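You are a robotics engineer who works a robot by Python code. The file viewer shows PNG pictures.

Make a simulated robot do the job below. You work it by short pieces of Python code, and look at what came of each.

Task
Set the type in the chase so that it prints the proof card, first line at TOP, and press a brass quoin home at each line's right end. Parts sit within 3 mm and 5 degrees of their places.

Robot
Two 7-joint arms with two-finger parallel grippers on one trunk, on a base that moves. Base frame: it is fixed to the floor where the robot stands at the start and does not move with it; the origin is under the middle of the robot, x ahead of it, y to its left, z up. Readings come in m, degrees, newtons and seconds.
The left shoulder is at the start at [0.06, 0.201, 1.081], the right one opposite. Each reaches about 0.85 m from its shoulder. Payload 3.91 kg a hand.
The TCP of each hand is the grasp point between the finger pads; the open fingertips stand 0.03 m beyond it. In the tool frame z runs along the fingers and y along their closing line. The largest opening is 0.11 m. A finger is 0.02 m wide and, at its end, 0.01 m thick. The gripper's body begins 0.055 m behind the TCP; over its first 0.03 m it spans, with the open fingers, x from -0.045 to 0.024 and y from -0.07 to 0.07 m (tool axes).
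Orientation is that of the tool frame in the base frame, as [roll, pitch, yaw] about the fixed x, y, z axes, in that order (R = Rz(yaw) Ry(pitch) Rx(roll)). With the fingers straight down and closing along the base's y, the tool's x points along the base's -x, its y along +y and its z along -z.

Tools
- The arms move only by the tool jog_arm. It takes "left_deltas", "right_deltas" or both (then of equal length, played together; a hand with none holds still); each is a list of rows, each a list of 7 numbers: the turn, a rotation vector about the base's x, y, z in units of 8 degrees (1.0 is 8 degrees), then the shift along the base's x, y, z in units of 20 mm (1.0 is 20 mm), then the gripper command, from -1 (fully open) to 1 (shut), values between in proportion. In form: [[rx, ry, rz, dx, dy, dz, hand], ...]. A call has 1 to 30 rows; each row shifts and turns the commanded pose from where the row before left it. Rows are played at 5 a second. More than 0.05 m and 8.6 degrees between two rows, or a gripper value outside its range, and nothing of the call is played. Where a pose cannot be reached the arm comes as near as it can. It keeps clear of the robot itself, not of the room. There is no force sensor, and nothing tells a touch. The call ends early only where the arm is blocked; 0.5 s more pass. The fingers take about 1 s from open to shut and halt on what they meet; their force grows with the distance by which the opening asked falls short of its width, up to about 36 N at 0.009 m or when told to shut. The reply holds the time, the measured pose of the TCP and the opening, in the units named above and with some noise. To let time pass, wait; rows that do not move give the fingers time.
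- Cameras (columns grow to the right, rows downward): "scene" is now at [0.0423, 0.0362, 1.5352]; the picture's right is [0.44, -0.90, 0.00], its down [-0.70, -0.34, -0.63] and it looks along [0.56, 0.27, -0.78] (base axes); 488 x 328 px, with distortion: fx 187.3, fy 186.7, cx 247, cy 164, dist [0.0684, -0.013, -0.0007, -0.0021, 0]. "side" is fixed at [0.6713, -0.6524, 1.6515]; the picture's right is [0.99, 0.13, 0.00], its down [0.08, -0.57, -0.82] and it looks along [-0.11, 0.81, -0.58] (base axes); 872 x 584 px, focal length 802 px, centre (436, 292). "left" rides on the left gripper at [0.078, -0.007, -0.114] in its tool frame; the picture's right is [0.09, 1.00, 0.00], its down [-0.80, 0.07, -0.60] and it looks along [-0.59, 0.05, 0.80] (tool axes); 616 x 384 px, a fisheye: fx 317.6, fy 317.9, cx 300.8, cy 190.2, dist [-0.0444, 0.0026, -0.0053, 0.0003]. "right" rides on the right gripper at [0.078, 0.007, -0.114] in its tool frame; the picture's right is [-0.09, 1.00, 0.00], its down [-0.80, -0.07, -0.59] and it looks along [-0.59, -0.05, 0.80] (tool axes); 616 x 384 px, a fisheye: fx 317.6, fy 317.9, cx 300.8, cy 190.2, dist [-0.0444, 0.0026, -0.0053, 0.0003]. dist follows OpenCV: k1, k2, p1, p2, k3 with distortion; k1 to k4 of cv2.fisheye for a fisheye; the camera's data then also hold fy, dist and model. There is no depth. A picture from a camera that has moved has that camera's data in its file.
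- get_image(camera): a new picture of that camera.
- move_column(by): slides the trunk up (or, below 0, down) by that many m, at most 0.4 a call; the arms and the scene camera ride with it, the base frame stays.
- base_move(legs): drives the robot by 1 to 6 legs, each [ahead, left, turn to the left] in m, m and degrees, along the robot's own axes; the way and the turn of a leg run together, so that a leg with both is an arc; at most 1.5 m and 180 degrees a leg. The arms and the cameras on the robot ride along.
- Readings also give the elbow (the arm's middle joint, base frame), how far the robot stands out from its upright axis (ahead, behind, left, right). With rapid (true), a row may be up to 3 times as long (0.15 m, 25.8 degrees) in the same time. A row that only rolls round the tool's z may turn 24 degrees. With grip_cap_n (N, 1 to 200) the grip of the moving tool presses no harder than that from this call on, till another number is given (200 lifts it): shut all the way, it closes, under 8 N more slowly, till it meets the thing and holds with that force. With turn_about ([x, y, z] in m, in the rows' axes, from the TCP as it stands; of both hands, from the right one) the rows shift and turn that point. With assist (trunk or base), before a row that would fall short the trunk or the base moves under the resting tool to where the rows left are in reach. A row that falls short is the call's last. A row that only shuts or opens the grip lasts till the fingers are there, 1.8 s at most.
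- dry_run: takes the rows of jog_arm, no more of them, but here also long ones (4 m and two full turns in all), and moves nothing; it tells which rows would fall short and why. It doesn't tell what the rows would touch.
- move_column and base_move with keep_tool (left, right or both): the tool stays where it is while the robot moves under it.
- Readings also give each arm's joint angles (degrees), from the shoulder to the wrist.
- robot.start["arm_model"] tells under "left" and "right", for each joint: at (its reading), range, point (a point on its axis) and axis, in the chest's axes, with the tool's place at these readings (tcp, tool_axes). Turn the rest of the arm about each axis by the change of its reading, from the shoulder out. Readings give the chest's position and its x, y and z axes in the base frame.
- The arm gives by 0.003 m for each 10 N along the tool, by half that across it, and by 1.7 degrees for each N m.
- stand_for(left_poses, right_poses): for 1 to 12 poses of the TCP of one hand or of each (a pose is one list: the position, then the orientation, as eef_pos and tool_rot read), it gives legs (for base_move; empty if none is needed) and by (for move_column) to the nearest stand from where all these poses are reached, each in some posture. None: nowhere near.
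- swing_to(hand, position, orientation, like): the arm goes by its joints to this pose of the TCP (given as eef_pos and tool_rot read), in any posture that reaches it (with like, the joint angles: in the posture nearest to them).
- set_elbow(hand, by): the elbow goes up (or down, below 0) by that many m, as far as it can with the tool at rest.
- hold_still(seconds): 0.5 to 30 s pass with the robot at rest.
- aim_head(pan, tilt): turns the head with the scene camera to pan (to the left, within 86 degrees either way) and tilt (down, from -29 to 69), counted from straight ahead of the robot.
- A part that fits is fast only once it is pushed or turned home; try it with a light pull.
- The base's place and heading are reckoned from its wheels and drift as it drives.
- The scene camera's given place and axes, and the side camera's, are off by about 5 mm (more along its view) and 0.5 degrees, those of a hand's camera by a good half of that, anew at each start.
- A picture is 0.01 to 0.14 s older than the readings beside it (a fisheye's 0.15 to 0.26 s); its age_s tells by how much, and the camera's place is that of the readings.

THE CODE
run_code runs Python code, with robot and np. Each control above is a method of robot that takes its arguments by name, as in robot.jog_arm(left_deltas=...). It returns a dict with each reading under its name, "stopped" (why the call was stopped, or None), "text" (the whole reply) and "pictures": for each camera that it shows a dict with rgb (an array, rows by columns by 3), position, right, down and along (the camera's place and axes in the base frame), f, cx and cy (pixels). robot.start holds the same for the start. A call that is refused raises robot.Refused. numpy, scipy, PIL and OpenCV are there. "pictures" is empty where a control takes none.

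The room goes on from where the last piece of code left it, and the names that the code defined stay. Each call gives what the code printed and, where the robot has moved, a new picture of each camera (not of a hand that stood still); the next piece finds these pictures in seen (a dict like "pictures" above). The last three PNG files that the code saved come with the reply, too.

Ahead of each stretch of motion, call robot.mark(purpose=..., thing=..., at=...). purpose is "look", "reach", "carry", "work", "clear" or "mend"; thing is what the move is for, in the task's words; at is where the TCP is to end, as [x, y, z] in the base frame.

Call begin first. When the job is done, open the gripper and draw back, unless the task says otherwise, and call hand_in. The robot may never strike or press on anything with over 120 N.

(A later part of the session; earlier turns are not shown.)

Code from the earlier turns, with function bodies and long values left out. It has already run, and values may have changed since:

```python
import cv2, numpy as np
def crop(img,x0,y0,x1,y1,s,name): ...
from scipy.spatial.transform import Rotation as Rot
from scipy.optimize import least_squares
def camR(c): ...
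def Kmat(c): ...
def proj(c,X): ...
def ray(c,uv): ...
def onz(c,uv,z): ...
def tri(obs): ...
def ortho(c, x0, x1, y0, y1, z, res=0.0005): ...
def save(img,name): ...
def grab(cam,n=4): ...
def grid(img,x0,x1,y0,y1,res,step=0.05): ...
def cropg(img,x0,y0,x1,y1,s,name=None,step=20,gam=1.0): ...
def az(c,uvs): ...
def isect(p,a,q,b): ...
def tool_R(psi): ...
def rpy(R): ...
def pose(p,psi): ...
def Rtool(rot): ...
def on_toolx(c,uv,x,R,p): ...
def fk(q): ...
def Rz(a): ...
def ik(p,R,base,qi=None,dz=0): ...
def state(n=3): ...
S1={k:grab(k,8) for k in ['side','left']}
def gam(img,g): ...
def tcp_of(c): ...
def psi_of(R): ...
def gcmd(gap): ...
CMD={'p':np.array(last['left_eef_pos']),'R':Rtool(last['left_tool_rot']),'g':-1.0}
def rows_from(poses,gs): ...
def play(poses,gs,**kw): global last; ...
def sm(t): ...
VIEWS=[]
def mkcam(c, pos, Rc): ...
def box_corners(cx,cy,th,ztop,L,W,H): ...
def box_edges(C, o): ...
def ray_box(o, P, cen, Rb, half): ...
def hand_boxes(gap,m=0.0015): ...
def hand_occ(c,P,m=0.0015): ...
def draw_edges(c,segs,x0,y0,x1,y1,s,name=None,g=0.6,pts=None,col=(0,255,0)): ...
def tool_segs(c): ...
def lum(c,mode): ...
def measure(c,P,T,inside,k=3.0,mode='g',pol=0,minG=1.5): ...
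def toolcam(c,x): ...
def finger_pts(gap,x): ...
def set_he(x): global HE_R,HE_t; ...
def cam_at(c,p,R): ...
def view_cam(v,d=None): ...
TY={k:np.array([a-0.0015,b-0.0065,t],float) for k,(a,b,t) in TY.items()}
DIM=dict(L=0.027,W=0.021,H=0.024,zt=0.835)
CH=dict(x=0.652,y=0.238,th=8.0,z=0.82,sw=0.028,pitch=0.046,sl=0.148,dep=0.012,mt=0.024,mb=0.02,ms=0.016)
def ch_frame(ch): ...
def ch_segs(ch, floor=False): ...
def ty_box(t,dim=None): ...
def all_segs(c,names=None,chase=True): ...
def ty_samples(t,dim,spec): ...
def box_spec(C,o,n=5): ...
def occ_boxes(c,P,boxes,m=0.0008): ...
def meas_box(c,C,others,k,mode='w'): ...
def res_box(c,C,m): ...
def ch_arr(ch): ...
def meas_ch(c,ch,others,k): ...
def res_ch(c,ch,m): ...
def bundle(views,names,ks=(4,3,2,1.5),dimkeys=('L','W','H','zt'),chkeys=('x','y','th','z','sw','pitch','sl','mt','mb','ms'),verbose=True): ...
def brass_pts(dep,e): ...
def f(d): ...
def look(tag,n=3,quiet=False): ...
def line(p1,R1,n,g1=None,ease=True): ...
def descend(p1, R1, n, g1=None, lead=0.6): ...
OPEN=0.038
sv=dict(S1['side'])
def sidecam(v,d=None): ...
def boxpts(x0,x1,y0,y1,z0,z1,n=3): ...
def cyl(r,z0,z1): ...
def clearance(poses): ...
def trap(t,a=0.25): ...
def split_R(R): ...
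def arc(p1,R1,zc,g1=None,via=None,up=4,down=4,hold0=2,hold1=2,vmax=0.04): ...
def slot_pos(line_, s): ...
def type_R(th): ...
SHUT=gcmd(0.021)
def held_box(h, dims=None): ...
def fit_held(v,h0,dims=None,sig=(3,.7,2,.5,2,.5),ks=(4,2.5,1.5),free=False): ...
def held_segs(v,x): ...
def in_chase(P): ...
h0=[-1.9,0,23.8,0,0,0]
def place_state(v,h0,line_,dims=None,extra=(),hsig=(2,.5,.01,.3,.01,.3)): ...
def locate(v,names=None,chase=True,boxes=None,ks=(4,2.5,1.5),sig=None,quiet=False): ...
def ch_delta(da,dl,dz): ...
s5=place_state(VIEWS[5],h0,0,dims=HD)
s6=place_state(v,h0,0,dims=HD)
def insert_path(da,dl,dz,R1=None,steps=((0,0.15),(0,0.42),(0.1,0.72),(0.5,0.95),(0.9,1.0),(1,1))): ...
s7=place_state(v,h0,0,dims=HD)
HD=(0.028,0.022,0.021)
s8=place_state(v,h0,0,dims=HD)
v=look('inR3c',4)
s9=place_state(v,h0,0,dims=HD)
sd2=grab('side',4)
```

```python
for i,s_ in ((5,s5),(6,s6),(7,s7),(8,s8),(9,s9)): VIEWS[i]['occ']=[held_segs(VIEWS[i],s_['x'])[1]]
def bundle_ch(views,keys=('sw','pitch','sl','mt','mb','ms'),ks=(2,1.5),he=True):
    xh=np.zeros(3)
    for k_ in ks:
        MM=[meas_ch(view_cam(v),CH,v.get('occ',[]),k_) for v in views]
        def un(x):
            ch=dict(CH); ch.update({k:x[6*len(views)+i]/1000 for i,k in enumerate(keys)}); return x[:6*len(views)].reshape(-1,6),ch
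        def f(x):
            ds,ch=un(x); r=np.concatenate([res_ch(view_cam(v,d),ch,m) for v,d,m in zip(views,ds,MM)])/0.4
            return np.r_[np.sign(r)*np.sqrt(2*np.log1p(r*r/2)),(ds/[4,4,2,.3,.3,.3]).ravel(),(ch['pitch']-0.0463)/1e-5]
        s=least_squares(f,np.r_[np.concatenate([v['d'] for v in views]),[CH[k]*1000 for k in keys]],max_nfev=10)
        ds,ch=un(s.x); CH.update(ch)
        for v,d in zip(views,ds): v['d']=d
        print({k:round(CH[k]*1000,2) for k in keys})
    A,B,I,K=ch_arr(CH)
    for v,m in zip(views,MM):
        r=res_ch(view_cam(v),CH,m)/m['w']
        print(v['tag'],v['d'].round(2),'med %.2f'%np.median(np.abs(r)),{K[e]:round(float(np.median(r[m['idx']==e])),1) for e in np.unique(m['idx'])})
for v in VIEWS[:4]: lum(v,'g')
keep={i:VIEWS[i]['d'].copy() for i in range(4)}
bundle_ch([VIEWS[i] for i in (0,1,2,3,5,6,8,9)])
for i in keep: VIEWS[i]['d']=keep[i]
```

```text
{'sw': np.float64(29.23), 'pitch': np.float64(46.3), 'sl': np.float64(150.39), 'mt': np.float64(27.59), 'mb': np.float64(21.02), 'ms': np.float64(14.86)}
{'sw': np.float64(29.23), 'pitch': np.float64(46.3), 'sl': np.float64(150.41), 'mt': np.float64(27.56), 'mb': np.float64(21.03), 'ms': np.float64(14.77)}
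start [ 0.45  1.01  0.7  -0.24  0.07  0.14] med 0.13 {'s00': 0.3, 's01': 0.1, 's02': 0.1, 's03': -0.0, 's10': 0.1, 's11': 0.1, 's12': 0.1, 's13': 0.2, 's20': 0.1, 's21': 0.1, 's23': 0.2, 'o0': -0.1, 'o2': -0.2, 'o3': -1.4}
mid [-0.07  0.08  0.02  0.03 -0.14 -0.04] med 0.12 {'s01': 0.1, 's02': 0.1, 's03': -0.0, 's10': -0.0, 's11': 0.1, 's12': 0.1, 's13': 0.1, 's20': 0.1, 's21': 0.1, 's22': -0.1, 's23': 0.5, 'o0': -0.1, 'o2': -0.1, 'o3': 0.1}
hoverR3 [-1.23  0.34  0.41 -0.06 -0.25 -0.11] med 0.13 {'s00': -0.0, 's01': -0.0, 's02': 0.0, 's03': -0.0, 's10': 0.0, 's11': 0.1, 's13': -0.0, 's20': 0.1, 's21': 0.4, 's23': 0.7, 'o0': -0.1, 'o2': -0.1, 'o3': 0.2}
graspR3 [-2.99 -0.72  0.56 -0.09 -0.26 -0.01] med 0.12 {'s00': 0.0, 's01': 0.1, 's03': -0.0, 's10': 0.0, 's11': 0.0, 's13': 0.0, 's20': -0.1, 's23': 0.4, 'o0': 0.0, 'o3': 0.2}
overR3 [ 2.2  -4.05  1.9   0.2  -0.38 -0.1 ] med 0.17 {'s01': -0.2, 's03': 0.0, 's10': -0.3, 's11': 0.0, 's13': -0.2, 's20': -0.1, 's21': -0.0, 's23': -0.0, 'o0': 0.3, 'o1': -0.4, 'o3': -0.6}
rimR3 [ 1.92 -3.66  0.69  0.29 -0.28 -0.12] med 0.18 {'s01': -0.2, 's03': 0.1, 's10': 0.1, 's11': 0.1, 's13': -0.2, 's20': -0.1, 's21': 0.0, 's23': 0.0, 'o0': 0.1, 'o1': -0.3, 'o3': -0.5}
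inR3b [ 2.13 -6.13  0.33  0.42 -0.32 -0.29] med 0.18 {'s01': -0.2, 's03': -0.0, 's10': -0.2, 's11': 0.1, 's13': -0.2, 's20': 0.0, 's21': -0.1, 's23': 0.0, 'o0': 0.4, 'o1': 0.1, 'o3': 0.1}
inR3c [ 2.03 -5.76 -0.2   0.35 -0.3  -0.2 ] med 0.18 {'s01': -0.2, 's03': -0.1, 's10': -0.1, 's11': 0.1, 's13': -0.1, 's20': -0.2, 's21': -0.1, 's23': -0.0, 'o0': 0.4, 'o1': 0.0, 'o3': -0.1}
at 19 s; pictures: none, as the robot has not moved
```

```python
GD=0.0075; PITCH=22.1
PLACED={'R3':(0,10.9,-0.15)}
def placed_box(k):
    ln,al,ac=PLACED[k]; p=slot_pos(ln,al/1000)+ch_delta(ac,0,0)
    return box_corners(p[0],p[1],CH['th'],CH['z']+0.0108,0.028,0.022,0.022)
def placed_boxes(): return [placed_box(k) for k in PLACED]
FIRM=set(['heart','G','E2','A1','U','S','A2','N','T','F','M2','D'])
def survey(v,target=None,ks=(5,3,2,1.5),skip=(),extra=()):
    """camera pose and the poses of the near type, from one view"""
    names=[k for k in TY if np.linalg.norm(TY[k][:2]-v['cmd_p'][:2])<0.14 and k not in skip]
    ty0={k:TY[k].copy() for k in names}
    sg=np.concatenate([[3,3,2,.25,.25,.25]]+[[.4,.4,.7] if k in FIRM else [1,1,2] for k in names])
    x=np.r_[v['d'],np.zeros(3*len(names))]
    cur=lambda x:{k:ty0[k]+x[6+3*i:9+3*i]/[1000,1000,1] for i,k in enumerate(names)}
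    for k_ in ks:
        c=view_cam(v,x[:6]); BX={k:ty_box(t) for k,t in cur(x).items()}
        mb={k:meas_box(c,BX[k],[BX[q] for q in BX if q!=k]+list(extra),k_) for k in names}
        def f(x):
            c=view_cam(v,x[:6]); ty=cur(x)
            r=np.concatenate([res_box(c,ty_box(ty[k]),m) for k,m in mb.items()])/0.4
            return np.r_[np.sign(r)*np.sqrt(2*np.log1p(r*r/2)),x/sg]
        s=least_squares(f,x,max_nfev=10); x=s.x
    v['d']=x[:6]; v['p']=v['cmd_p']+v['d'][:3]/1000; v['R']=Rot.from_rotvec(np.radians(v['d'][3:])).as_matrix()@v['Rg']
    ty=cur(x)
    if target:
        for k in names:
            if len(mb[k]['w'])>=18: TY[k]=ty[k]
        TY[target]=ty[target]
    n=len(s.fun)-len(x); med=np.median(np.abs(s.fun[:n]))*0.4
    print(' survey d',v['d'].round(2),'n',n,'med %.2f'%med,(target,TY[target].round(4),'moved',((ty[target]-ty0[target])*[1000,1000,1]).round(1),'pts',len(mb[target]['w'])) if target else '')
    v['pts']=np.vstack([m['uv'] for m in mb.values()]); v['n']=n; v['med']=med
    return v
def upright(v,t,z,half=0.03,res=0.00015):
    c=view_cam(v); a=np.arange(half,-half,-res); A,B=np.meshgrid(a,a,indexing='ij')
    u=np.array([np.cos(np.radians(t[2])),np.sin(np.radians(t[2]))]); w=np.array([-u[1],u[0]])
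    XY=t[:2]+A.reshape(-1,1)*u+B.reshape(-1,1)*w
    uv=proj(c,np.c_[XY,np.full(len(XY),z)]).astype(np.float32)
    return gam(cv2.remap(v['rgb'],uv[:,0].reshape(A.shape),uv[:,1].reshape(A.shape),cv2.INTER_CUBIC),0.6)
def grip_pose(t,side,lean=(0,0),bias=1.5,depth=None):
    """side=270: camera at the type's right in the chase; side=90: at its left. lean: rotation vector (deg) about base x,y"""
    R=Rot.from_rotvec(np.radians([lean[0],lean[1],0])).as_matrix()@tool_R((t[2]+side)%360)
    hp=np.array([(-bias if side==270 else bias)/1000,0,0.03-(GD if depth is None else depth)])
    return np.array([t[0],t[1],DIM['zt']])-R@hp,R
JOB={}
def go_hover(name,side,letter,lean=(0,0),bias=1.5,depth=None,via=None,release=True,zc=0.885,d0=(-1.5,0,0.4),minclear=0.008):
    JOB.clear(); JOB.update(name=name,side=side,lean=lean,bias=bias,depth=depth,letter=letter)
    p,R=grip_pose(TY[name],side,lean,bias,depth); ph=p+[0,0,0.022]-np.array(d0)/1000
    g0=CMD['g']; CMD['g']=gcmd(OPEN); path=arc(ph,R,zc,via=via,hold1=1); CMD['g']=g0
    cl=clearance(path[0]+[(p,R)]); print(name,'rows',len(path[0]),cl)
    assert min(x[0] for x in cl.values())>=minclear
    if release:
        robot.mark(purpose="clear",thing="type set in the chase",at=list(map(float,CMD['p'])))
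        play([(CMD['p'],CMD['R'])],[gcmd(OPEN)])
    robot.mark(purpose="reach",thing="type "+letter,at=list(map(float,p)))
    r=play(*path); assert not r['stopped']
    v=look('hover'+name); v['d'][:3]=d0; survey(v,name); JOB['hv']=v
    c=view_cam(v); im=draw_edges(c,all_segs(c,[k for k in TY if np.linalg.norm(TY[k][:2]-v['cmd_p'][:2])<0.14],False),190,30,430,230,2,pts=v['pts'])
    JOB['pic']=np.hstack([im,upright(v,TY[name],DIM['zt']+0.001)[:400]])
    return v
v=go_hover('E1',270,'E'); save(JOB['pic'],'a.png')
```

```text
E1 rows 13 {'wallL': (0.069, 'wrist'), 'wallF': (0.098, 'housing'), 'card': (0.032, 'cam')}
hoverE1 10 cmd [0.5216 0.5234 0.8684] read-cmd [-0.1  4.2 -0.6] rot err [ 0.04 -0.1  -0.04] gap 0.0379 q [ 34  24 -30 111   4  30  53] elb [0.38 0.46 1.34]
 survey d [-3.47 -0.54  0.74  0.22 -0.29  0.11] n 292 med 0.12 ('E1', array([  0.52  ,   0.5251, -11.236 ]), 'moved', array([-0.4,  0.2, -1.2]), 'pts', 27)
at 23 s; pictures: scene, left, side, a.png
```

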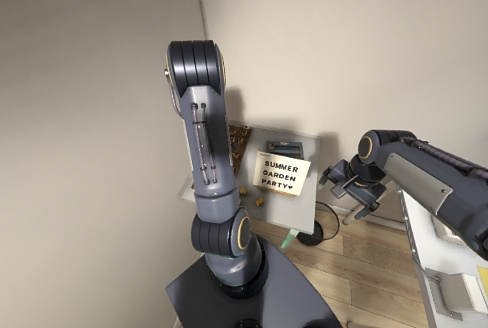

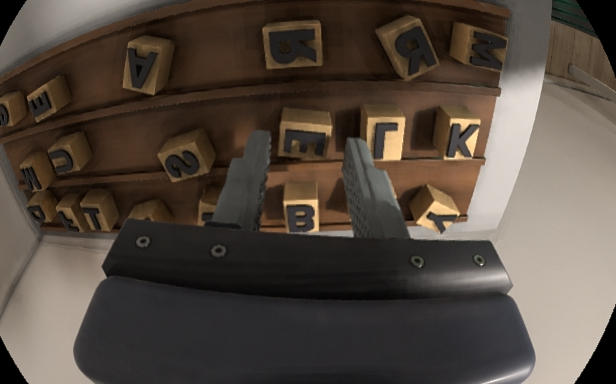

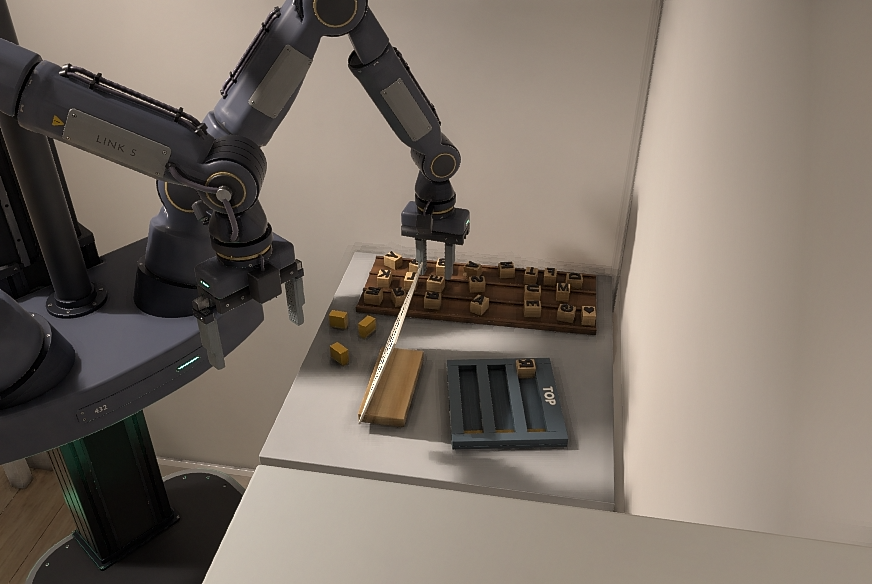

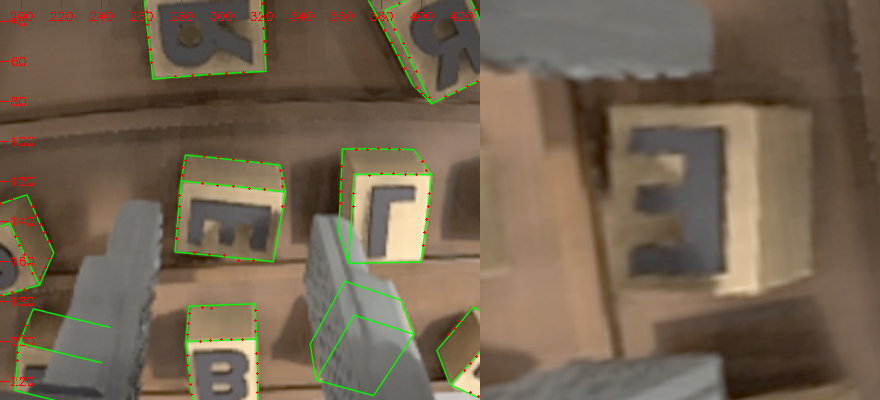

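```python
HD=(0.028,0.022,0.0205)
DCH={270:np.array([1.9,-3.8,1.0]),90:np.array([0.,-2,1.0])}
def pick():
    name,side=JOB['name'],JOB['side']; hv=JOB['hv']
    p,R=grip_pose(TY[name],side,JOB['lean'],JOB['bias'],JOB['depth'])
    dyaw=psi_of(hv['R'])-psi_of(hv['cmd_R'])
    tgt=p-hv['d'][:3]/1000; Rc=Rz(-dyaw)@R
    P,G=descend(tgt,Rc,4,lead=0.5); r=play(P+[P[-1]],G+[SHUT]); assert not r['stopped']
    v=look('closed'+name,quiet=True); v['d']=hv['d'].copy()
    t=TY.pop(name); JOB['t']=t
    print(' gap',v['gap']); assert 0.0255<v['gap']<0.029
    survey(v,None,extra=[ty_box(t)])
    h=v['R'].T@(np.r_[t[:2],DIM['zt']]-v['p'])*1000
    rv=np.degrees(Rot.from_matrix(v['R'].T@tool_R((t[2]+side)%360)).as_rotvec())
    print(' type in tool',h.round(2),rv.round(2))
    JOB['h0']=np.array([h[0],0.2,h[2],0,rv[1],0])
def place_state(v,h0,line_,dims=None,hsig=(2,.5,.01,.3,.01,.3),H=22.0):
    x,hp_=fit_held(v,h0,dims=dims or HD,sig=hsig,free=True)
    v['p']=v['cmd_p']+v['d'][:3]/1000; v['R']=v['Rg']
    for it in range(2):
        pts=locate(v,names=[],boxes=[held_segs(v,x)[1]]+placed_boxes(),ks=(7,4,2.5) if it==0 else (2,1.5),sig=[3,3,2,.35,.35,.35],quiet=(it==0))
    S,C=held_segs(v,x); Q=in_chase(C)-[(1-line_)*CH['pitch']*1000,0,0]
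    e=C[0]-C[1]; ye=(np.degrees(np.arctan2(e[1],e[0]))-CH['th']+90)%180-90
    dn=Q[4:].mean(0)-Q[:4].mean(0)
    st_=dict(x=x,across=Q[4:,0].mean(),along=Q[:,1].mean(),top=Q[:4,2].mean(),h=Q[:4,2].mean()-H,yaw=ye,pts=np.vstack([pts,hp_]),S=S,v=v,npts=len(pts))
    print(' > across %.2f along %.2f bottom %.2f yaw %.2f lean %s'%(st_['across'],st_['along'],st_['h'],ye,np.degrees(dn[:2]/-dn[2]).round(1)))
    return st_
def fit_held_q(*a,**k):
    return fit_held(*a,**k)
def show_place(s):
    v=s['v']; c=view_cam(v); S=list(s['S'])+all_segs(v,[])
    return draw_edges(c,S,200,20,440,220,2,pts=s['pts'])
def carry(line_,idx,via=None,gap=4.5,hov=8.0,minclear=0.008,zc=0.888):
    side=JOB['side']; h0=JOB['h0']; JOB.update(line=line_,idx=idx)
    hR=Rot.from_rotvec(np.radians(h0[3:])).as_matrix()@tool_R(side).T
    Rp=type_R(CH['th'])@hR.T
    prev=[a for l,a,_ in PLACED.values() if l==line_]; assert len(prev)==idx
    JOB['al']=10.9+PITCH*idx; start=(max(prev)+PITCH if prev else 10.9)+gap
    pp=slot_pos(line_,start/1000)+[0,0,(hov+22)/1000]-Rp@h0[:3]/1000-DCH[side]/1000
    path=arc(pp,Rp,zc,via=via); cl=clearance(path[0]+[(pp+ch_delta(0,-gap-1,-hov-12),Rp)]); print(' carry rows',len(path[0]),cl)
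    assert min(x[0] for x in cl.values())>=minclear
    robot.mark(purpose="carry",thing="type %s to line %d"%(JOB['letter'],line_+1),at=list(map(float,pp+ch_delta(0,-gap,-hov-11))))
    r=play(*path); assert not r['stopped']
    v=look('over'+JOB['name']); v['d'][:3]=DCH[side]; assert 0.0255<v['gap']<0.029
    s=place_state(v,h0,line_); JOB['s']=s; JOB['start']=start-gap; DCH[side]=v['d'][:3].copy(); JOB['pics']=[show_place(s)]
    assert abs(s['across'])<6 and s['npts']>50
    return s
def restate(tag):
    v=look(tag+JOB['name'],quiet=True); v['d']=JOB['s']['v']['d'].copy(); s=place_state(v,JOB['h0'],JOB['line']); JOB['s']=s; return s
def to_rim():
    s=JOB['s']
    play(*descend(CMD['p']+ch_delta(-s['across'],JOB['start']+3-s['along'],2.0-s['h']),Rz(-s['yaw'])@CMD['R'],3))
    s=restate('rim')
    for i in range(2):
        if abs(s['across'])<=0.45: break
        play(*line(CMD['p']+ch_delta(-s['across'],0,min(0,1.0-s['h'])),Rz(-s['yaw'])@CMD['R'],1)); s=restate('rim')
    assert abs(s['across'])<=0.45 and abs(s['yaw'])<1
def seat(push=0.8):
    s=JOB['s']
    r=play(*insert_path(-0.6*s['across'],JOB['al']-push-s['along'],-10.5-s['h'],steps=((0,0.18),(0.1,0.5),(0.5,0.8),(0.9,0.97),(1,1)))); assert not r['stopped']
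    s=restate('in')
    if s['h']>-8: JOB['pics'].append(show_place(s)); raise RuntimeError('not in the line')
    if s['along']>JOB['al']+0.7:
        play(*line(CMD['p']+ch_delta(0,JOB['al']-0.4-s['along'],0.4 if s['h']<-11 else 0),CMD['R'],2)); s=restate('in')
    JOB['pics'].append(show_place(s))
    PLACED[JOB['name']]=(JOB['line'],s['along'],s['across'])
    return s
pick(); carry(0,1); to_rim(); seat(); save(np.hstack(JOB['pics']),'a.png')
```

```text
gap 0.0269
 survey d [-2.28 -1.52  1.78  0.15 -0.39  0.16] n 243 med 0.13 
 type in tool [-2.14  1.41 23.54] [-0.12  0.21 -0.12]
 carry rows 14 {'wallL': (0.068, 'wrist'), 'wallF': (0.092, 'housing'), 'card': (0.031, 'cam')}
overE1 12 cmd [0.694  0.2822 0.8657] read-cmd [-1.1  0.6 -0.1] rot err [-0.01  0.16  0.02] gap 0.0269 q [  7  51 -33  74   9  51 104] elb [0.45 0.3  1.27]
 held [-1.95  0.18 23.54  0.25  0.21 -0.2  28.17 22.52 19.65] n 54 med 0.15
 located: d [ 0.61 -5.66  0.36  0.39 -0.44 -0.2 ] n 184 med 0.13
 > across -1.19 along 39.14 bottom 7.37 yaw 0.02 lean [ 0.6 -0.3]
 held [-1.99  0.23 23.54  0.11  0.21 -0.09 28.05 22.52 19.8 ] n 53 med 0.11
 located: d [ 0.75 -4.57 -0.05  0.39 -0.39 -0.18] n 181 med 0.15
 > across 0.21 along 34.93 bottom 1.59 yaw -0.02 lean [ 0.4 -0.3]
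 held [-2.38  0.35 23.54  0.02  0.21 -0.04 28.03 23.09 19.8 ] n 54 med 0.17
 located: d [ 0.77 -5.64  0.78  0.49 -0.27 -0.14] n 181 med 0.13
 > across -0.25 along 32.85 bottom -9.66 yaw -0.10 lean [ 0.3 -0.3]
at 30 s; pictures: scene, left, side, a.png
```

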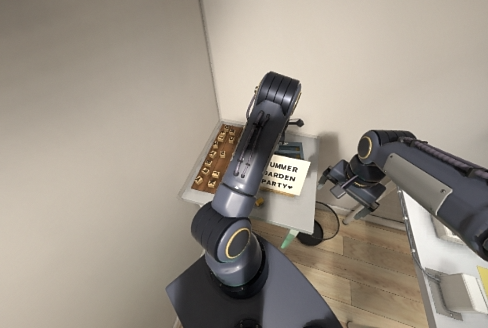

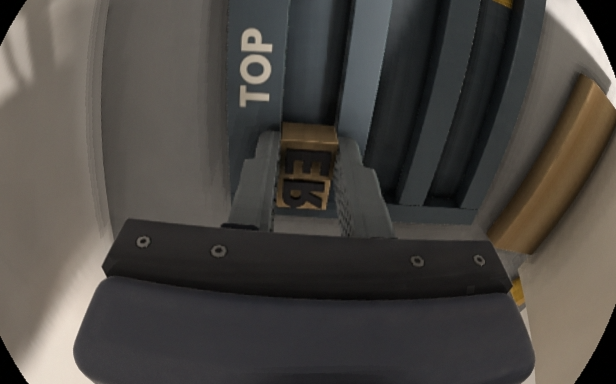

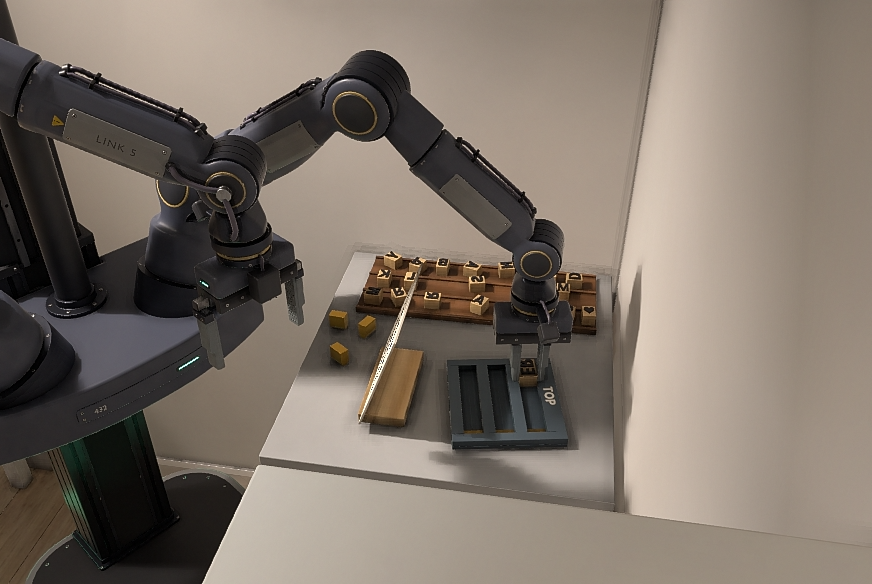

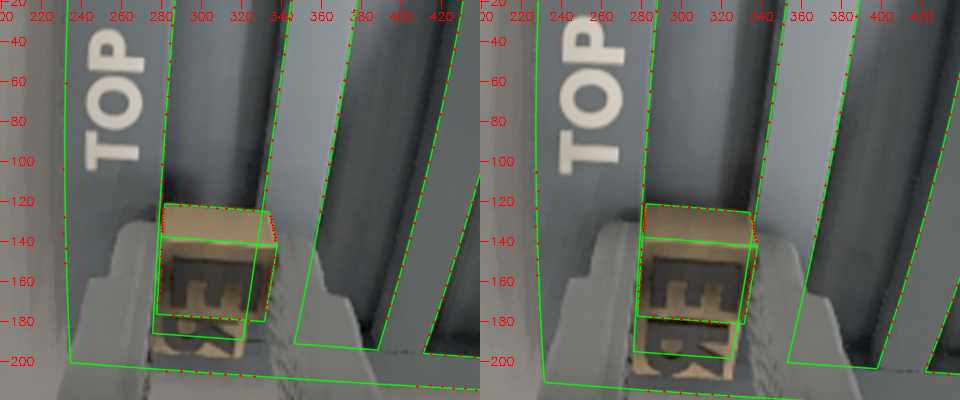

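```python
def place_state(v,h0,line_,dims=None,hsig=(2,.5,.01,.3,.01,.3),H=22.0,free=True):
    import io,contextlib
    with contextlib.redirect_stdout(io.StringIO()):
        x,hp_=fit_held(v,h0,dims=dims or HD,sig=hsig,free=free)
    v['p']=v['cmd_p']+v['d'][:3]/1000; v['R']=v['Rg']
    for it in range(2):
        pts=locate(v,names=[],boxes=[held_segs(v,x)[1]]+placed_boxes(),ks=(7,4,2.5) if it==0 else (2,1.5),sig=[3,3,2,.35,.35,.35],quiet=True)
    S,C=held_segs(v,x); Q=in_chase(C)-[(1-line_)*CH['pitch']*1000,0,0]
    e=C[0]-C[1]; ye=(np.degrees(np.arctan2(e[1],e[0]))-CH['th']+90)%180-90
    dn=Q[4:].mean(0)-Q[:4].mean(0)
    st_=dict(x=x,across=Q[4:,0].mean(),along=Q[:,1].mean(),top=Q[:4,2].mean(),h=Q[:4,2].mean()-H,yaw=ye,pts=np.vstack([pts,hp_]),S=S,v=v,npts=len(pts))
    print(' %s: across %.2f along %.2f bottom %.2f yaw %.2f lean %s | d %s n %d | held %s'%(v['tag'],st_['across'],st_['along'],st_['h'],ye,np.degrees(dn[:2]/-dn[2]).round(1),v['d'].round(1),len(pts),x[[0,1,2,4,6,7,8]].round(1)))
    return st_
def restate(tag):
    v=look(tag+JOB['name'],quiet=True); v['d']=JOB['s']['v']['d'].copy(); x=JOB['s']['x']
    s=place_state(v,x[:6],JOB['line'],dims=tuple(x[6:]/1000),hsig=(1,.3,.01,.2,.01,.2),free=False,H=JOB.get('H',22.0)); JOB['s']=s; return s
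def seat(push=0.9):
    s=JOB['s']
    r=play(*insert_path(-0.6*s['across'],JOB['al']-push-s['along'],-11.0-s['h'],steps=((0,0.18),(0.15,0.48),(0.6,0.75),(0.95,0.93),(1,1)))); assert not r['stopped']
    s=restate('in')
    if s['h']>-8: JOB['pics'].append(show_place(s)); raise RuntimeError('not in the line')
    if s['along']>JOB['al']+0.8:
        play(*line(CMD['p']+ch_delta(0,JOB['al']-0.4-s['along'],0.4 if s['h']<-11 else 0),CMD['R'],2)); s=restate('in')
    JOB['pics'].append(show_place(s))
    PLACED[JOB['name']]=(JOB['line'],s['along'],s['across'])
    return s
def preview(name,side,lean=(0,0),via=None,zc=0.885):
    p,R=grip_pose(TY[name],side,lean); path=arc(p+[0,0,0.022],R,zc,via=via,hold1=1); return len(path[0]),clearance(path[0]+[(p,R)])
for via in ((0.60,0.45),(0.60,0.47),(0.61,0.49)): print(via,preview('M1',90,via=via))
```

```text
(0.6, 0.45) (22, {'wallL': (0.113, 'wrist'), 'wallF': (0.092, 'housing'), 'card': (0.028, 'cam')})
(0.6, 0.47) (24, {'wallL': (0.098, 'wrist'), 'wallF': (0.092, 'housing'), 'card': (0.041, 'cam')})
(0.61, 0.49) (26, {'wallL': (0.082, 'wrist'), 'wallF': (0.092, 'housing'), 'card': (0.051, 'cam')})
at 30 s; pictures: none, as the robot has not moved
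```

```python
def arc(p1,R1,zc,g1=None,via=None,up=4,down=4,hold0=2,hold1=2,vmax=0.042):
    p0,R0_,g0=CMD['p'],CMD['R'],CMD['g']; p1=np.array(p1,float); g1=g0 if g1 is None else g1
    a0,t0=split_R(R0_); a1,t1=split_R(R1)
    ctrl=(p0[:2]+p1[:2])/2 if via is None else 2*np.array(via)-(p0[:2]+p1[:2])/2
    ss=np.linspace(0,1,200)[:,None]; B=(1-ss)**2*p0[:2]+2*ss*(1-ss)*ctrl+ss*ss*p1[:2]
    cum=np.r_[0,np.cumsum(np.linalg.norm(np.diff(B,axis=0),axis=1))]; Ln=cum[-1]
    ang=np.hypot(a1-a0,np.degrees(np.linalg.norm(t1-t0)))
    acc=0.25 if ang<120 else 0.15
    m=int(np.ceil(max(Ln/vmax,ang/8.35,4)/(1-acc))); n=m+hold0+hold1
    P=[]
    for i in range(1,n+1):
        s=float(trap((i-hold0)/m,acc)); xy=np.array([np.interp(s*Ln,cum,B[:,0]),np.interp(s*Ln,cum,B[:,1])])
        z=p0[2]+(zc-p0[2])*sm(min(1,i/up))+(p1[2]-zc)*sm(np.clip((i-(n-down))/down,0,1))
        P.append((np.r_[xy,z],Rot.from_rotvec(t0+(t1-t0)*s).as_matrix()@tool_R(a0+(a1-a0)*s)))
    return P,[g0 if i<hold0 else g1 for i in range(n)]
def dry(poses):
    if len(poses)>30: poses=poses[1::2]+[poses[-1]]
    r=robot.dry_run(left_deltas=rows_from(poses,[CMD['g']]*len(poses))); return r
p,R=grip_pose(TY['M1'],90); path=arc(p+[0,0,0.022],R,0.885,via=(0.60,0.465),hold1=1); print(len(path[0]),clearance(path[0]))
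r=dry(path[0]+[(p,R)]); print({k:v for k,v in r.items() if k!='pictures'})
```

```text
16 {'wallL': (0.102, 'wrist'), 'wallF': (0.092, 'housing'), 'card': (0.039, 'cam')}
{'stopped': None, 'text': 'every row is in reach', 'every row is in reach': ''}
at 30 s; pictures: scene, side
```

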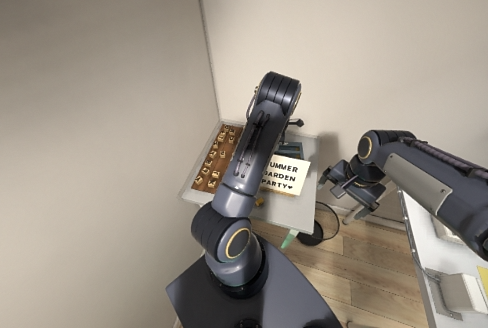

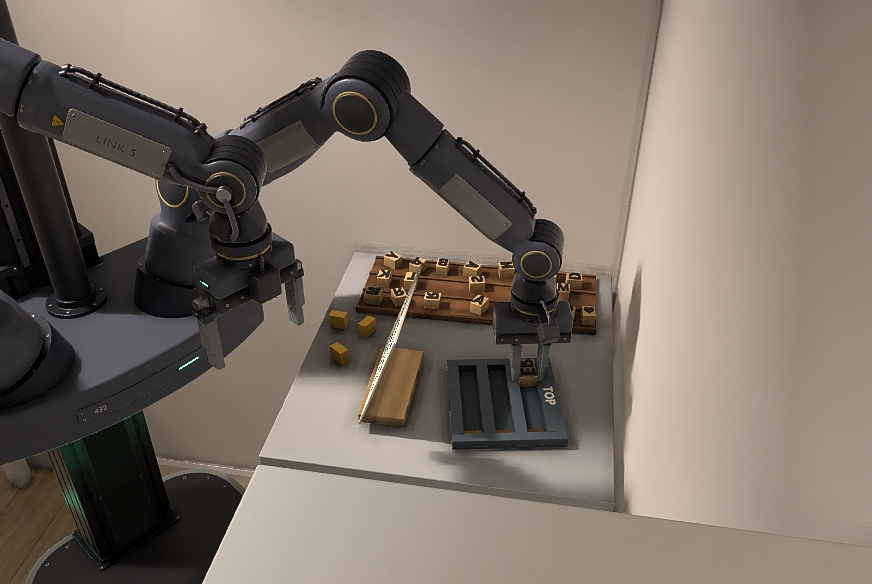

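```python
_play=play
def play(poses,gs,**kw):
    if len(poses)>=8:
        r=dry(poses)
        if 'every row is in reach' not in r['text']: raise RuntimeError(r['text'])
    return _play(poses,gs,**kw)
v=go_hover('M1',90,'M',via=(0.60,0.465),d0=(-2.5,-1,0.8)); save(JOB['pic'],'a.png')
```

```text
M1 rows 16 {'wallL': (0.102, 'wrist'), 'wallF': (0.092, 'housing'), 'card': (0.04, 'cam')}
hoverM1 15 cmd [0.4166 0.4737 0.868 ] read-cmd [0.1 2.  1.1] rot err [0.1  0.08 0.17] gap 0.0379 q [ 23  16 -38 134  -3  16  64] elb [0.34 0.45 1.37]
 survey d [-0.94 -3.17  2.03 -0.07 -0.13 -0.01] n 108 med 0.13 ('M1', array([  0.414 ,   0.4713, 173.7553]), 'moved', array([0.1, 0.1, 0. ]), 'pts', 26)
at 34 s; pictures: scene, left, side, a.png
```

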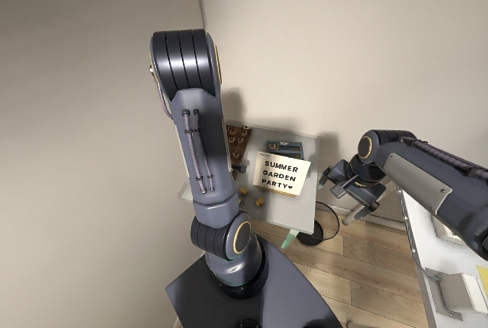

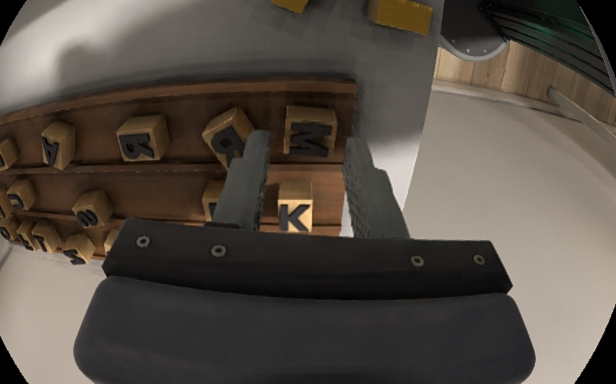

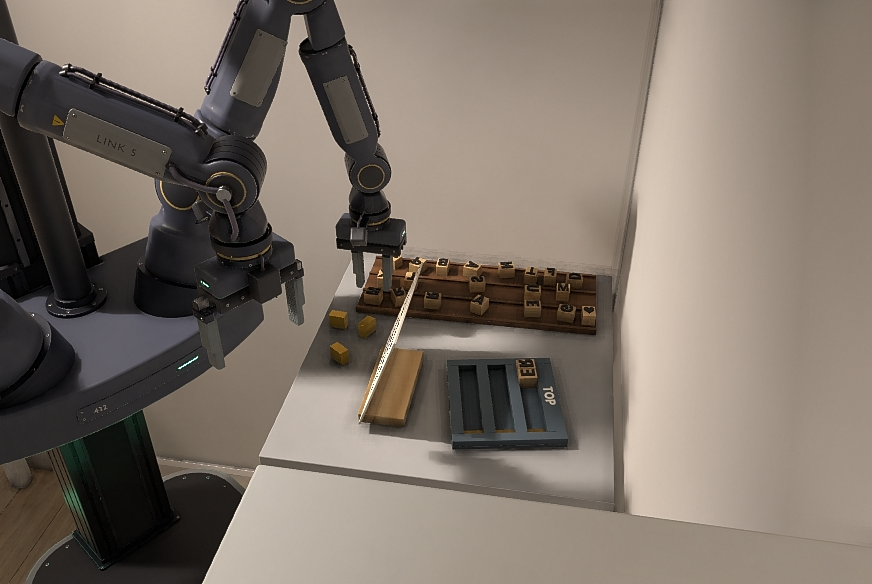

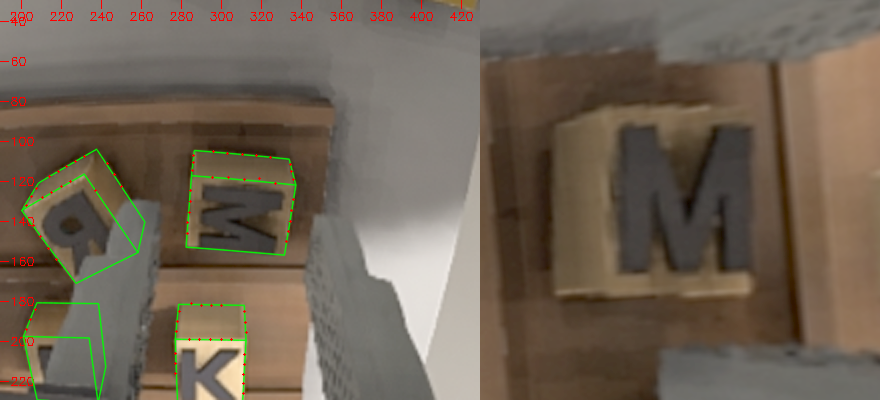

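```python
DCH[90]=np.array([0.,-2.5,1.0])
pick(); carry(0,2,via=(0.60,0.47),gap=7,hov=9)
s=JOB['s']; v=s['v']; draw_edges(view_cam(v),s['S']+all_segs(v,[]),60,0,440,240,3,'a.png',pts=s['pts']);
```

```text
gap 0.0271
 survey d [-0.79 -2.68 -0.2  -0.17 -0.14 -0.02] n 76 med 0.12 
 type in tool [ 1.96  0.1  20.26] [-0.02 -0.11 -0.11]
 carry rows 28 {'wallL': (0.091, 'housing'), 'wallF': (0.085, 'housing'), 'card': (0.075, 'cam')}
overM1 17 cmd [0.6993 0.2569 0.8634] read-cmd [-0.8  2.7 -0.1] rot err [-0.11  0.23  0.26] gap 0.0271 q [ 26  50   6  70 -28  55 -52] elb [0.47 0.39 1.25]
 overM1: across 0.45 along 59.81 bottom 7.13 yaw 0.10 lean [-0.3  0.1] | d [ 0.3  0.2 -0.9  0.  -0.  -0.2] n 148 | held [ 1.6  0.1 20.3 -0.1 28.2 22.6 20.2]
at 42 s; pictures: scene, left, side, a.png
```

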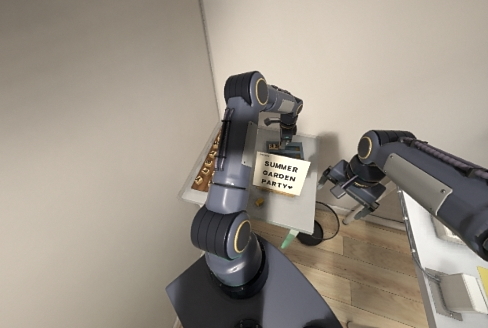

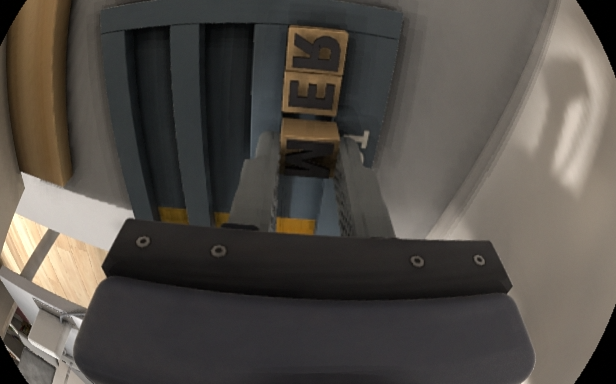

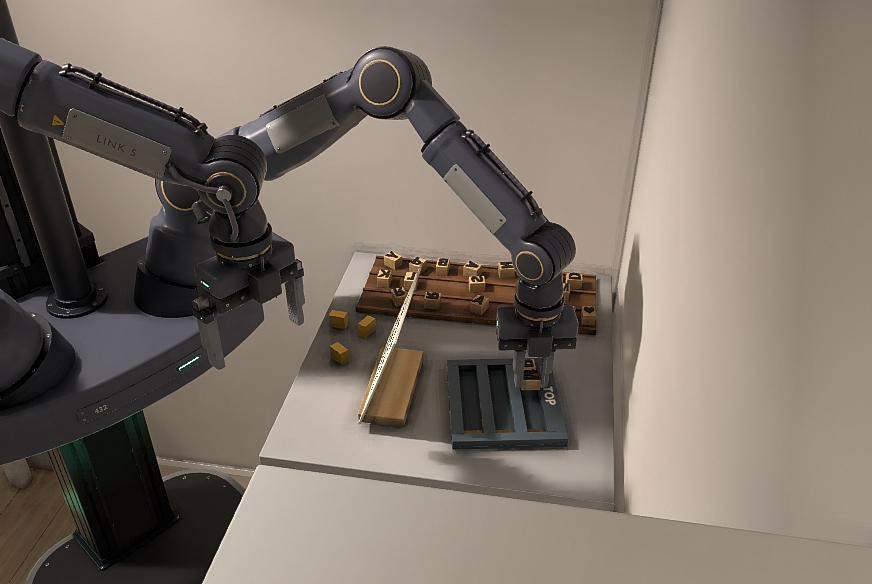

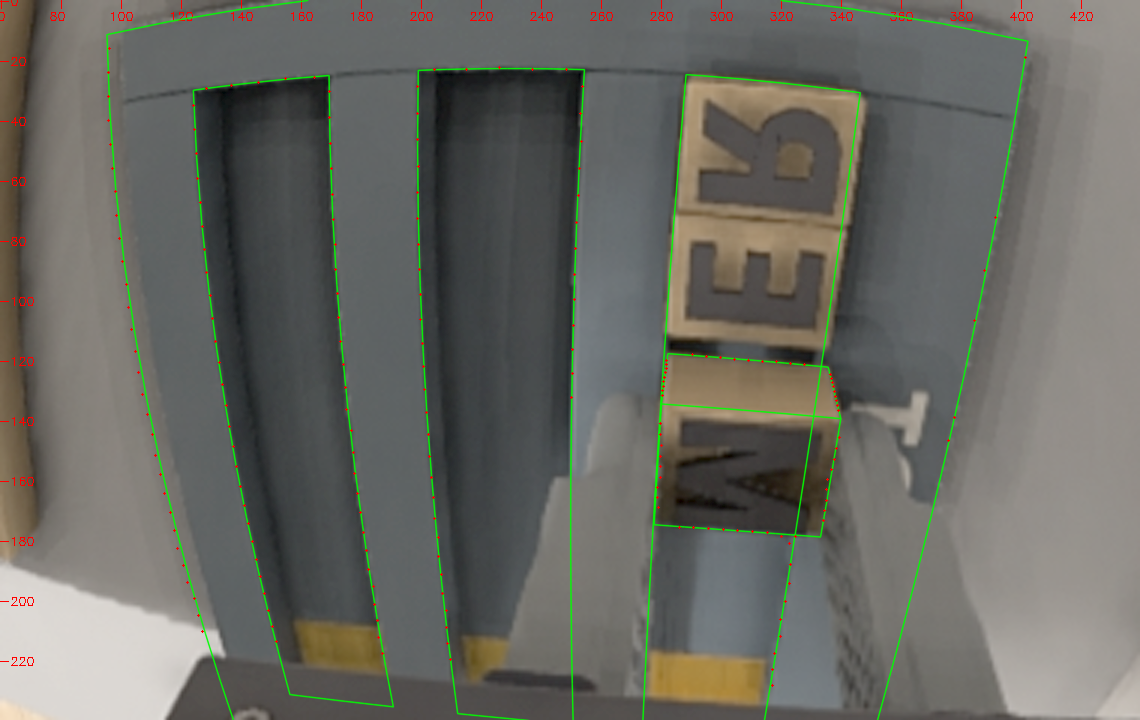

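```python
to_rim(); s=seat(); pics=list(JOB['pics'])
save(np.hstack(pics),'a.png')
def lean_about(name,deg):
    a=np.radians(TY[name][2]); return (deg*np.cos(a),deg*np.sin(a))
assert abs(s['along']-JOB['al'])<1.2
v=go_hover('heart',90,'heart',lean=lean_about('heart',-5),depth=0.007,d0=(-1.5,0,0.4)); save(JOB['pic'],'b.png')
```

```text
rimM1: across 0.19 along 58.43 bottom 4.19 yaw 0.23 lean [-0.3  0.1] | d [ 0.6 -0.1  1.3 -0.1  0.1 -0.1] n 142 | held [ 1.4  0.1 20.3 -0.1 28.2 22.6 20.2]
 inM1: across -0.28 along 56.33 bottom -7.81 yaw 0.18 lean [-0.3  0.2] | d [ 0.5 -2.3  4.5 -0.   0.1 -0.2] n 127 | held [ 1.5  0.1 20.3 -0.1 28.3 22.6 20.2]
Traceback (most recent call last):
  File "code34", line 2, in <module>
    to_rim(); s=seat(); pics=list(JOB['pics'])
                ~~~~^^
  File "code30", line 22, in seat
    if s['h']>-8: JOB['pics'].append(show_place(s)); raise RuntimeError('not in the line')
                                                     ^^^^^^^^^^^^^^^^^^^^^^^^^^^^^^^^^^^^^
RuntimeError: not in the line
at 44 s; pictures: scene, left, side
```

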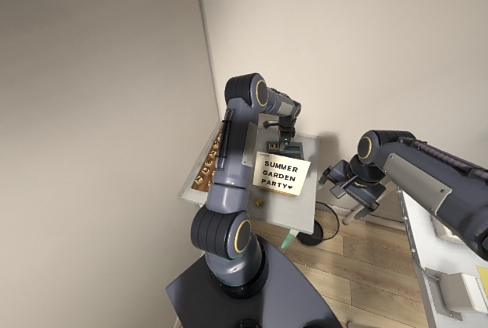

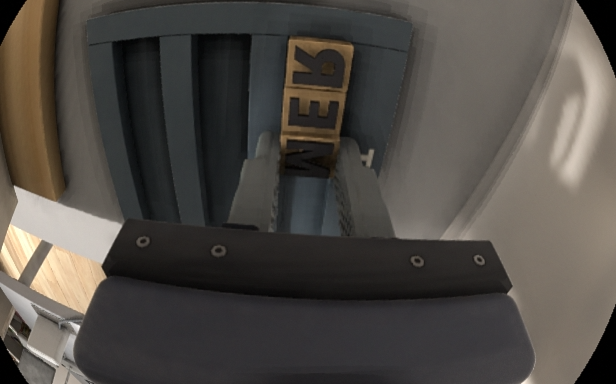

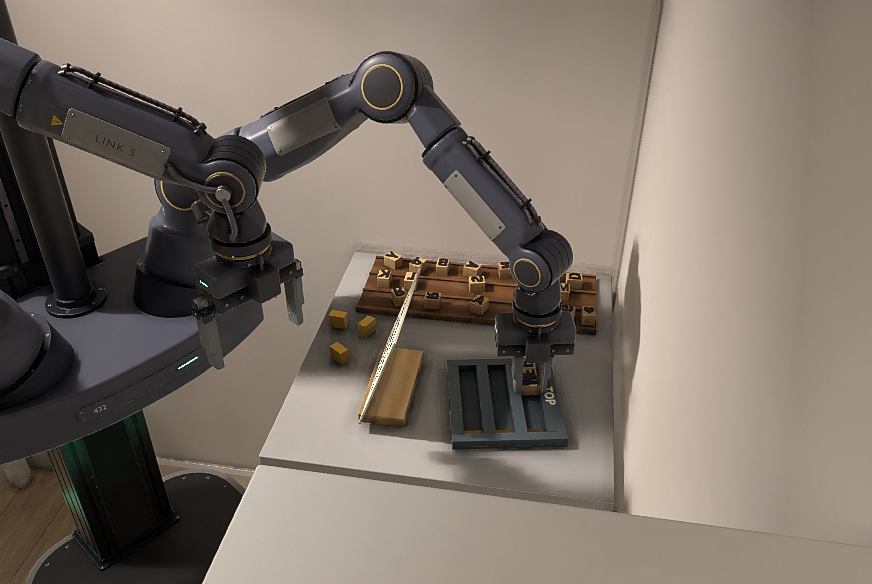

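```python
s=JOB['s']; v=s['v']
S=s['S']+all_segs(v,[])
for C in placed_boxes(): S+=[(C[i],C[(i+1)%4]) for i in range(4)]
a=draw_edges(view_cam(v),S,230,20,400,210,5,pts=s['pts'])
b_=cropg(v['rgb'],230,20,400,210,5,gam=0.55)
save(np.hstack([a,b_]),'a.png')
sd=grab('side',4); cropg(sd['rgb'],500,350,570,410,12,'b.png',gam=0.6)
for w in VIEWS[-5:]: print(w['tag'],w['cmd_p'],w['read_p'],w['d'].round(2))
```

```text
hoverM1 [0.4166 0.4737 0.868 ] [0.4167 0.4757 0.8691] [-0.94 -3.17  2.03 -0.07 -0.13 -0.01]
closedM1 [0.4151 0.476  0.8447] [0.4149 0.4785 0.8448] [-0.79 -2.68 -0.2  -0.17 -0.14 -0.02]
overM1 [0.6993 0.2569 0.8634] [0.6985 0.2596 0.8633] [ 0.34  0.16 -0.87  0.02 -0.01 -0.23]
rimM1 [0.6985 0.2587 0.8583] [0.6985 0.2622 0.8587] [ 0.58 -0.12  1.32 -0.1   0.05 -0.14]
inM1 [0.6978 0.2629 0.8431] [0.6976 0.263  0.8493] [ 0.46 -2.32  4.52 -0.04  0.11 -0.23]
at 44 s; pictures: a.png, b.png
```

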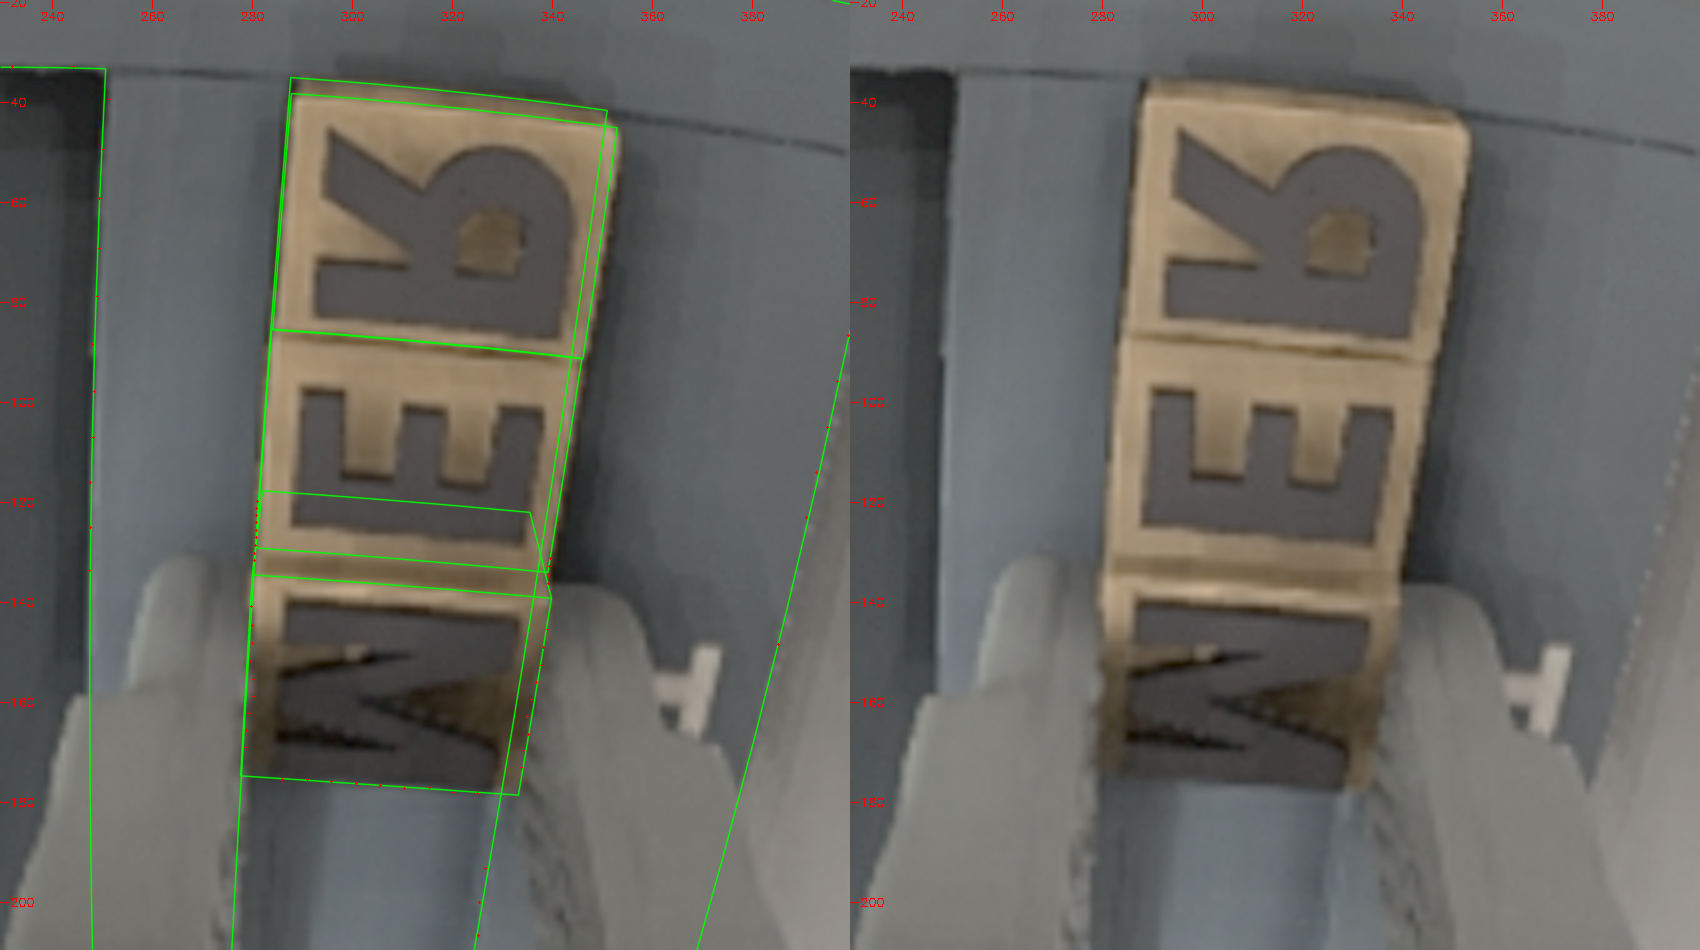

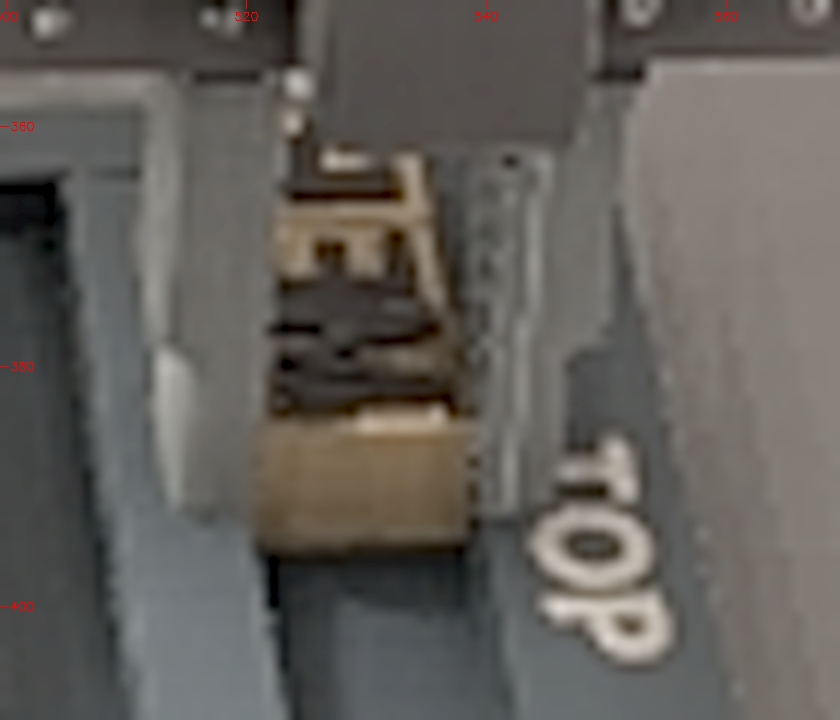

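```python
sdc=sidecam(sv); sdc['rgb']=sd['rgb']
S=[]
for sg in (1,-1):
    for y in (sg*0.0135,sg*0.0235):
        Q=[(-0.01,y,0.0),(-0.01,y,0.03),(0.01,y,0.03)]; S+=[(v['p']+v['R']@np.array(Q[i]),v['p']+v['R']@np.array(Q[i+1])) for i in range(2)]
    S.append((v['p']+v['R']@np.array((-0.01,sg*0.0135,0.03)),v['p']+v['R']@np.array((-0.01,sg*0.0235,0.03))))
C=held_segs(v,s['x'])[1]; S+=[(C[i],C[j]) for i,j in ((2,3),(2,6),(3,7),(6,7))]
draw_edges(sdc,S+all_segs(sdc,[]),480,355,570,440,12,'a.png')
print(in_chase(v['p']+v['R']@np.array((0,0,0.03))))
for i in (7,8,9,14,18,19): w=VIEWS[i]; print(w['tag'],'tips above rim',in_chase(w['cmd_p']+w['d'][:3]/1000-[0,0,0.03])[0,2].round(2),'d',w['d'][:3].round(1),'read z',w['read_p'][2])
```

```text
[[45.979  57.7762  4.4602]]
inR3 tips above rim 4.37 d [ 2.  -7.   2.6] read z 0.8484
inR3b tips above rim 4.47 d [ 2.1 -6.1  0.3] read z 0.8489
inR3c tips above rim 4.65 d [ 2.  -5.8 -0.2] read z 0.8501
inE1 tips above rim 5.86 d [ 0.8 -5.6  0.8] read z 0.85
rimM1 tips above rim 16.46 d [ 0.6 -0.1  1.3] read z 0.8587
inM1 tips above rim 4.46 d [ 0.5 -2.3  4.5] read z 0.8493
at 44 s; pictures: a.png
```

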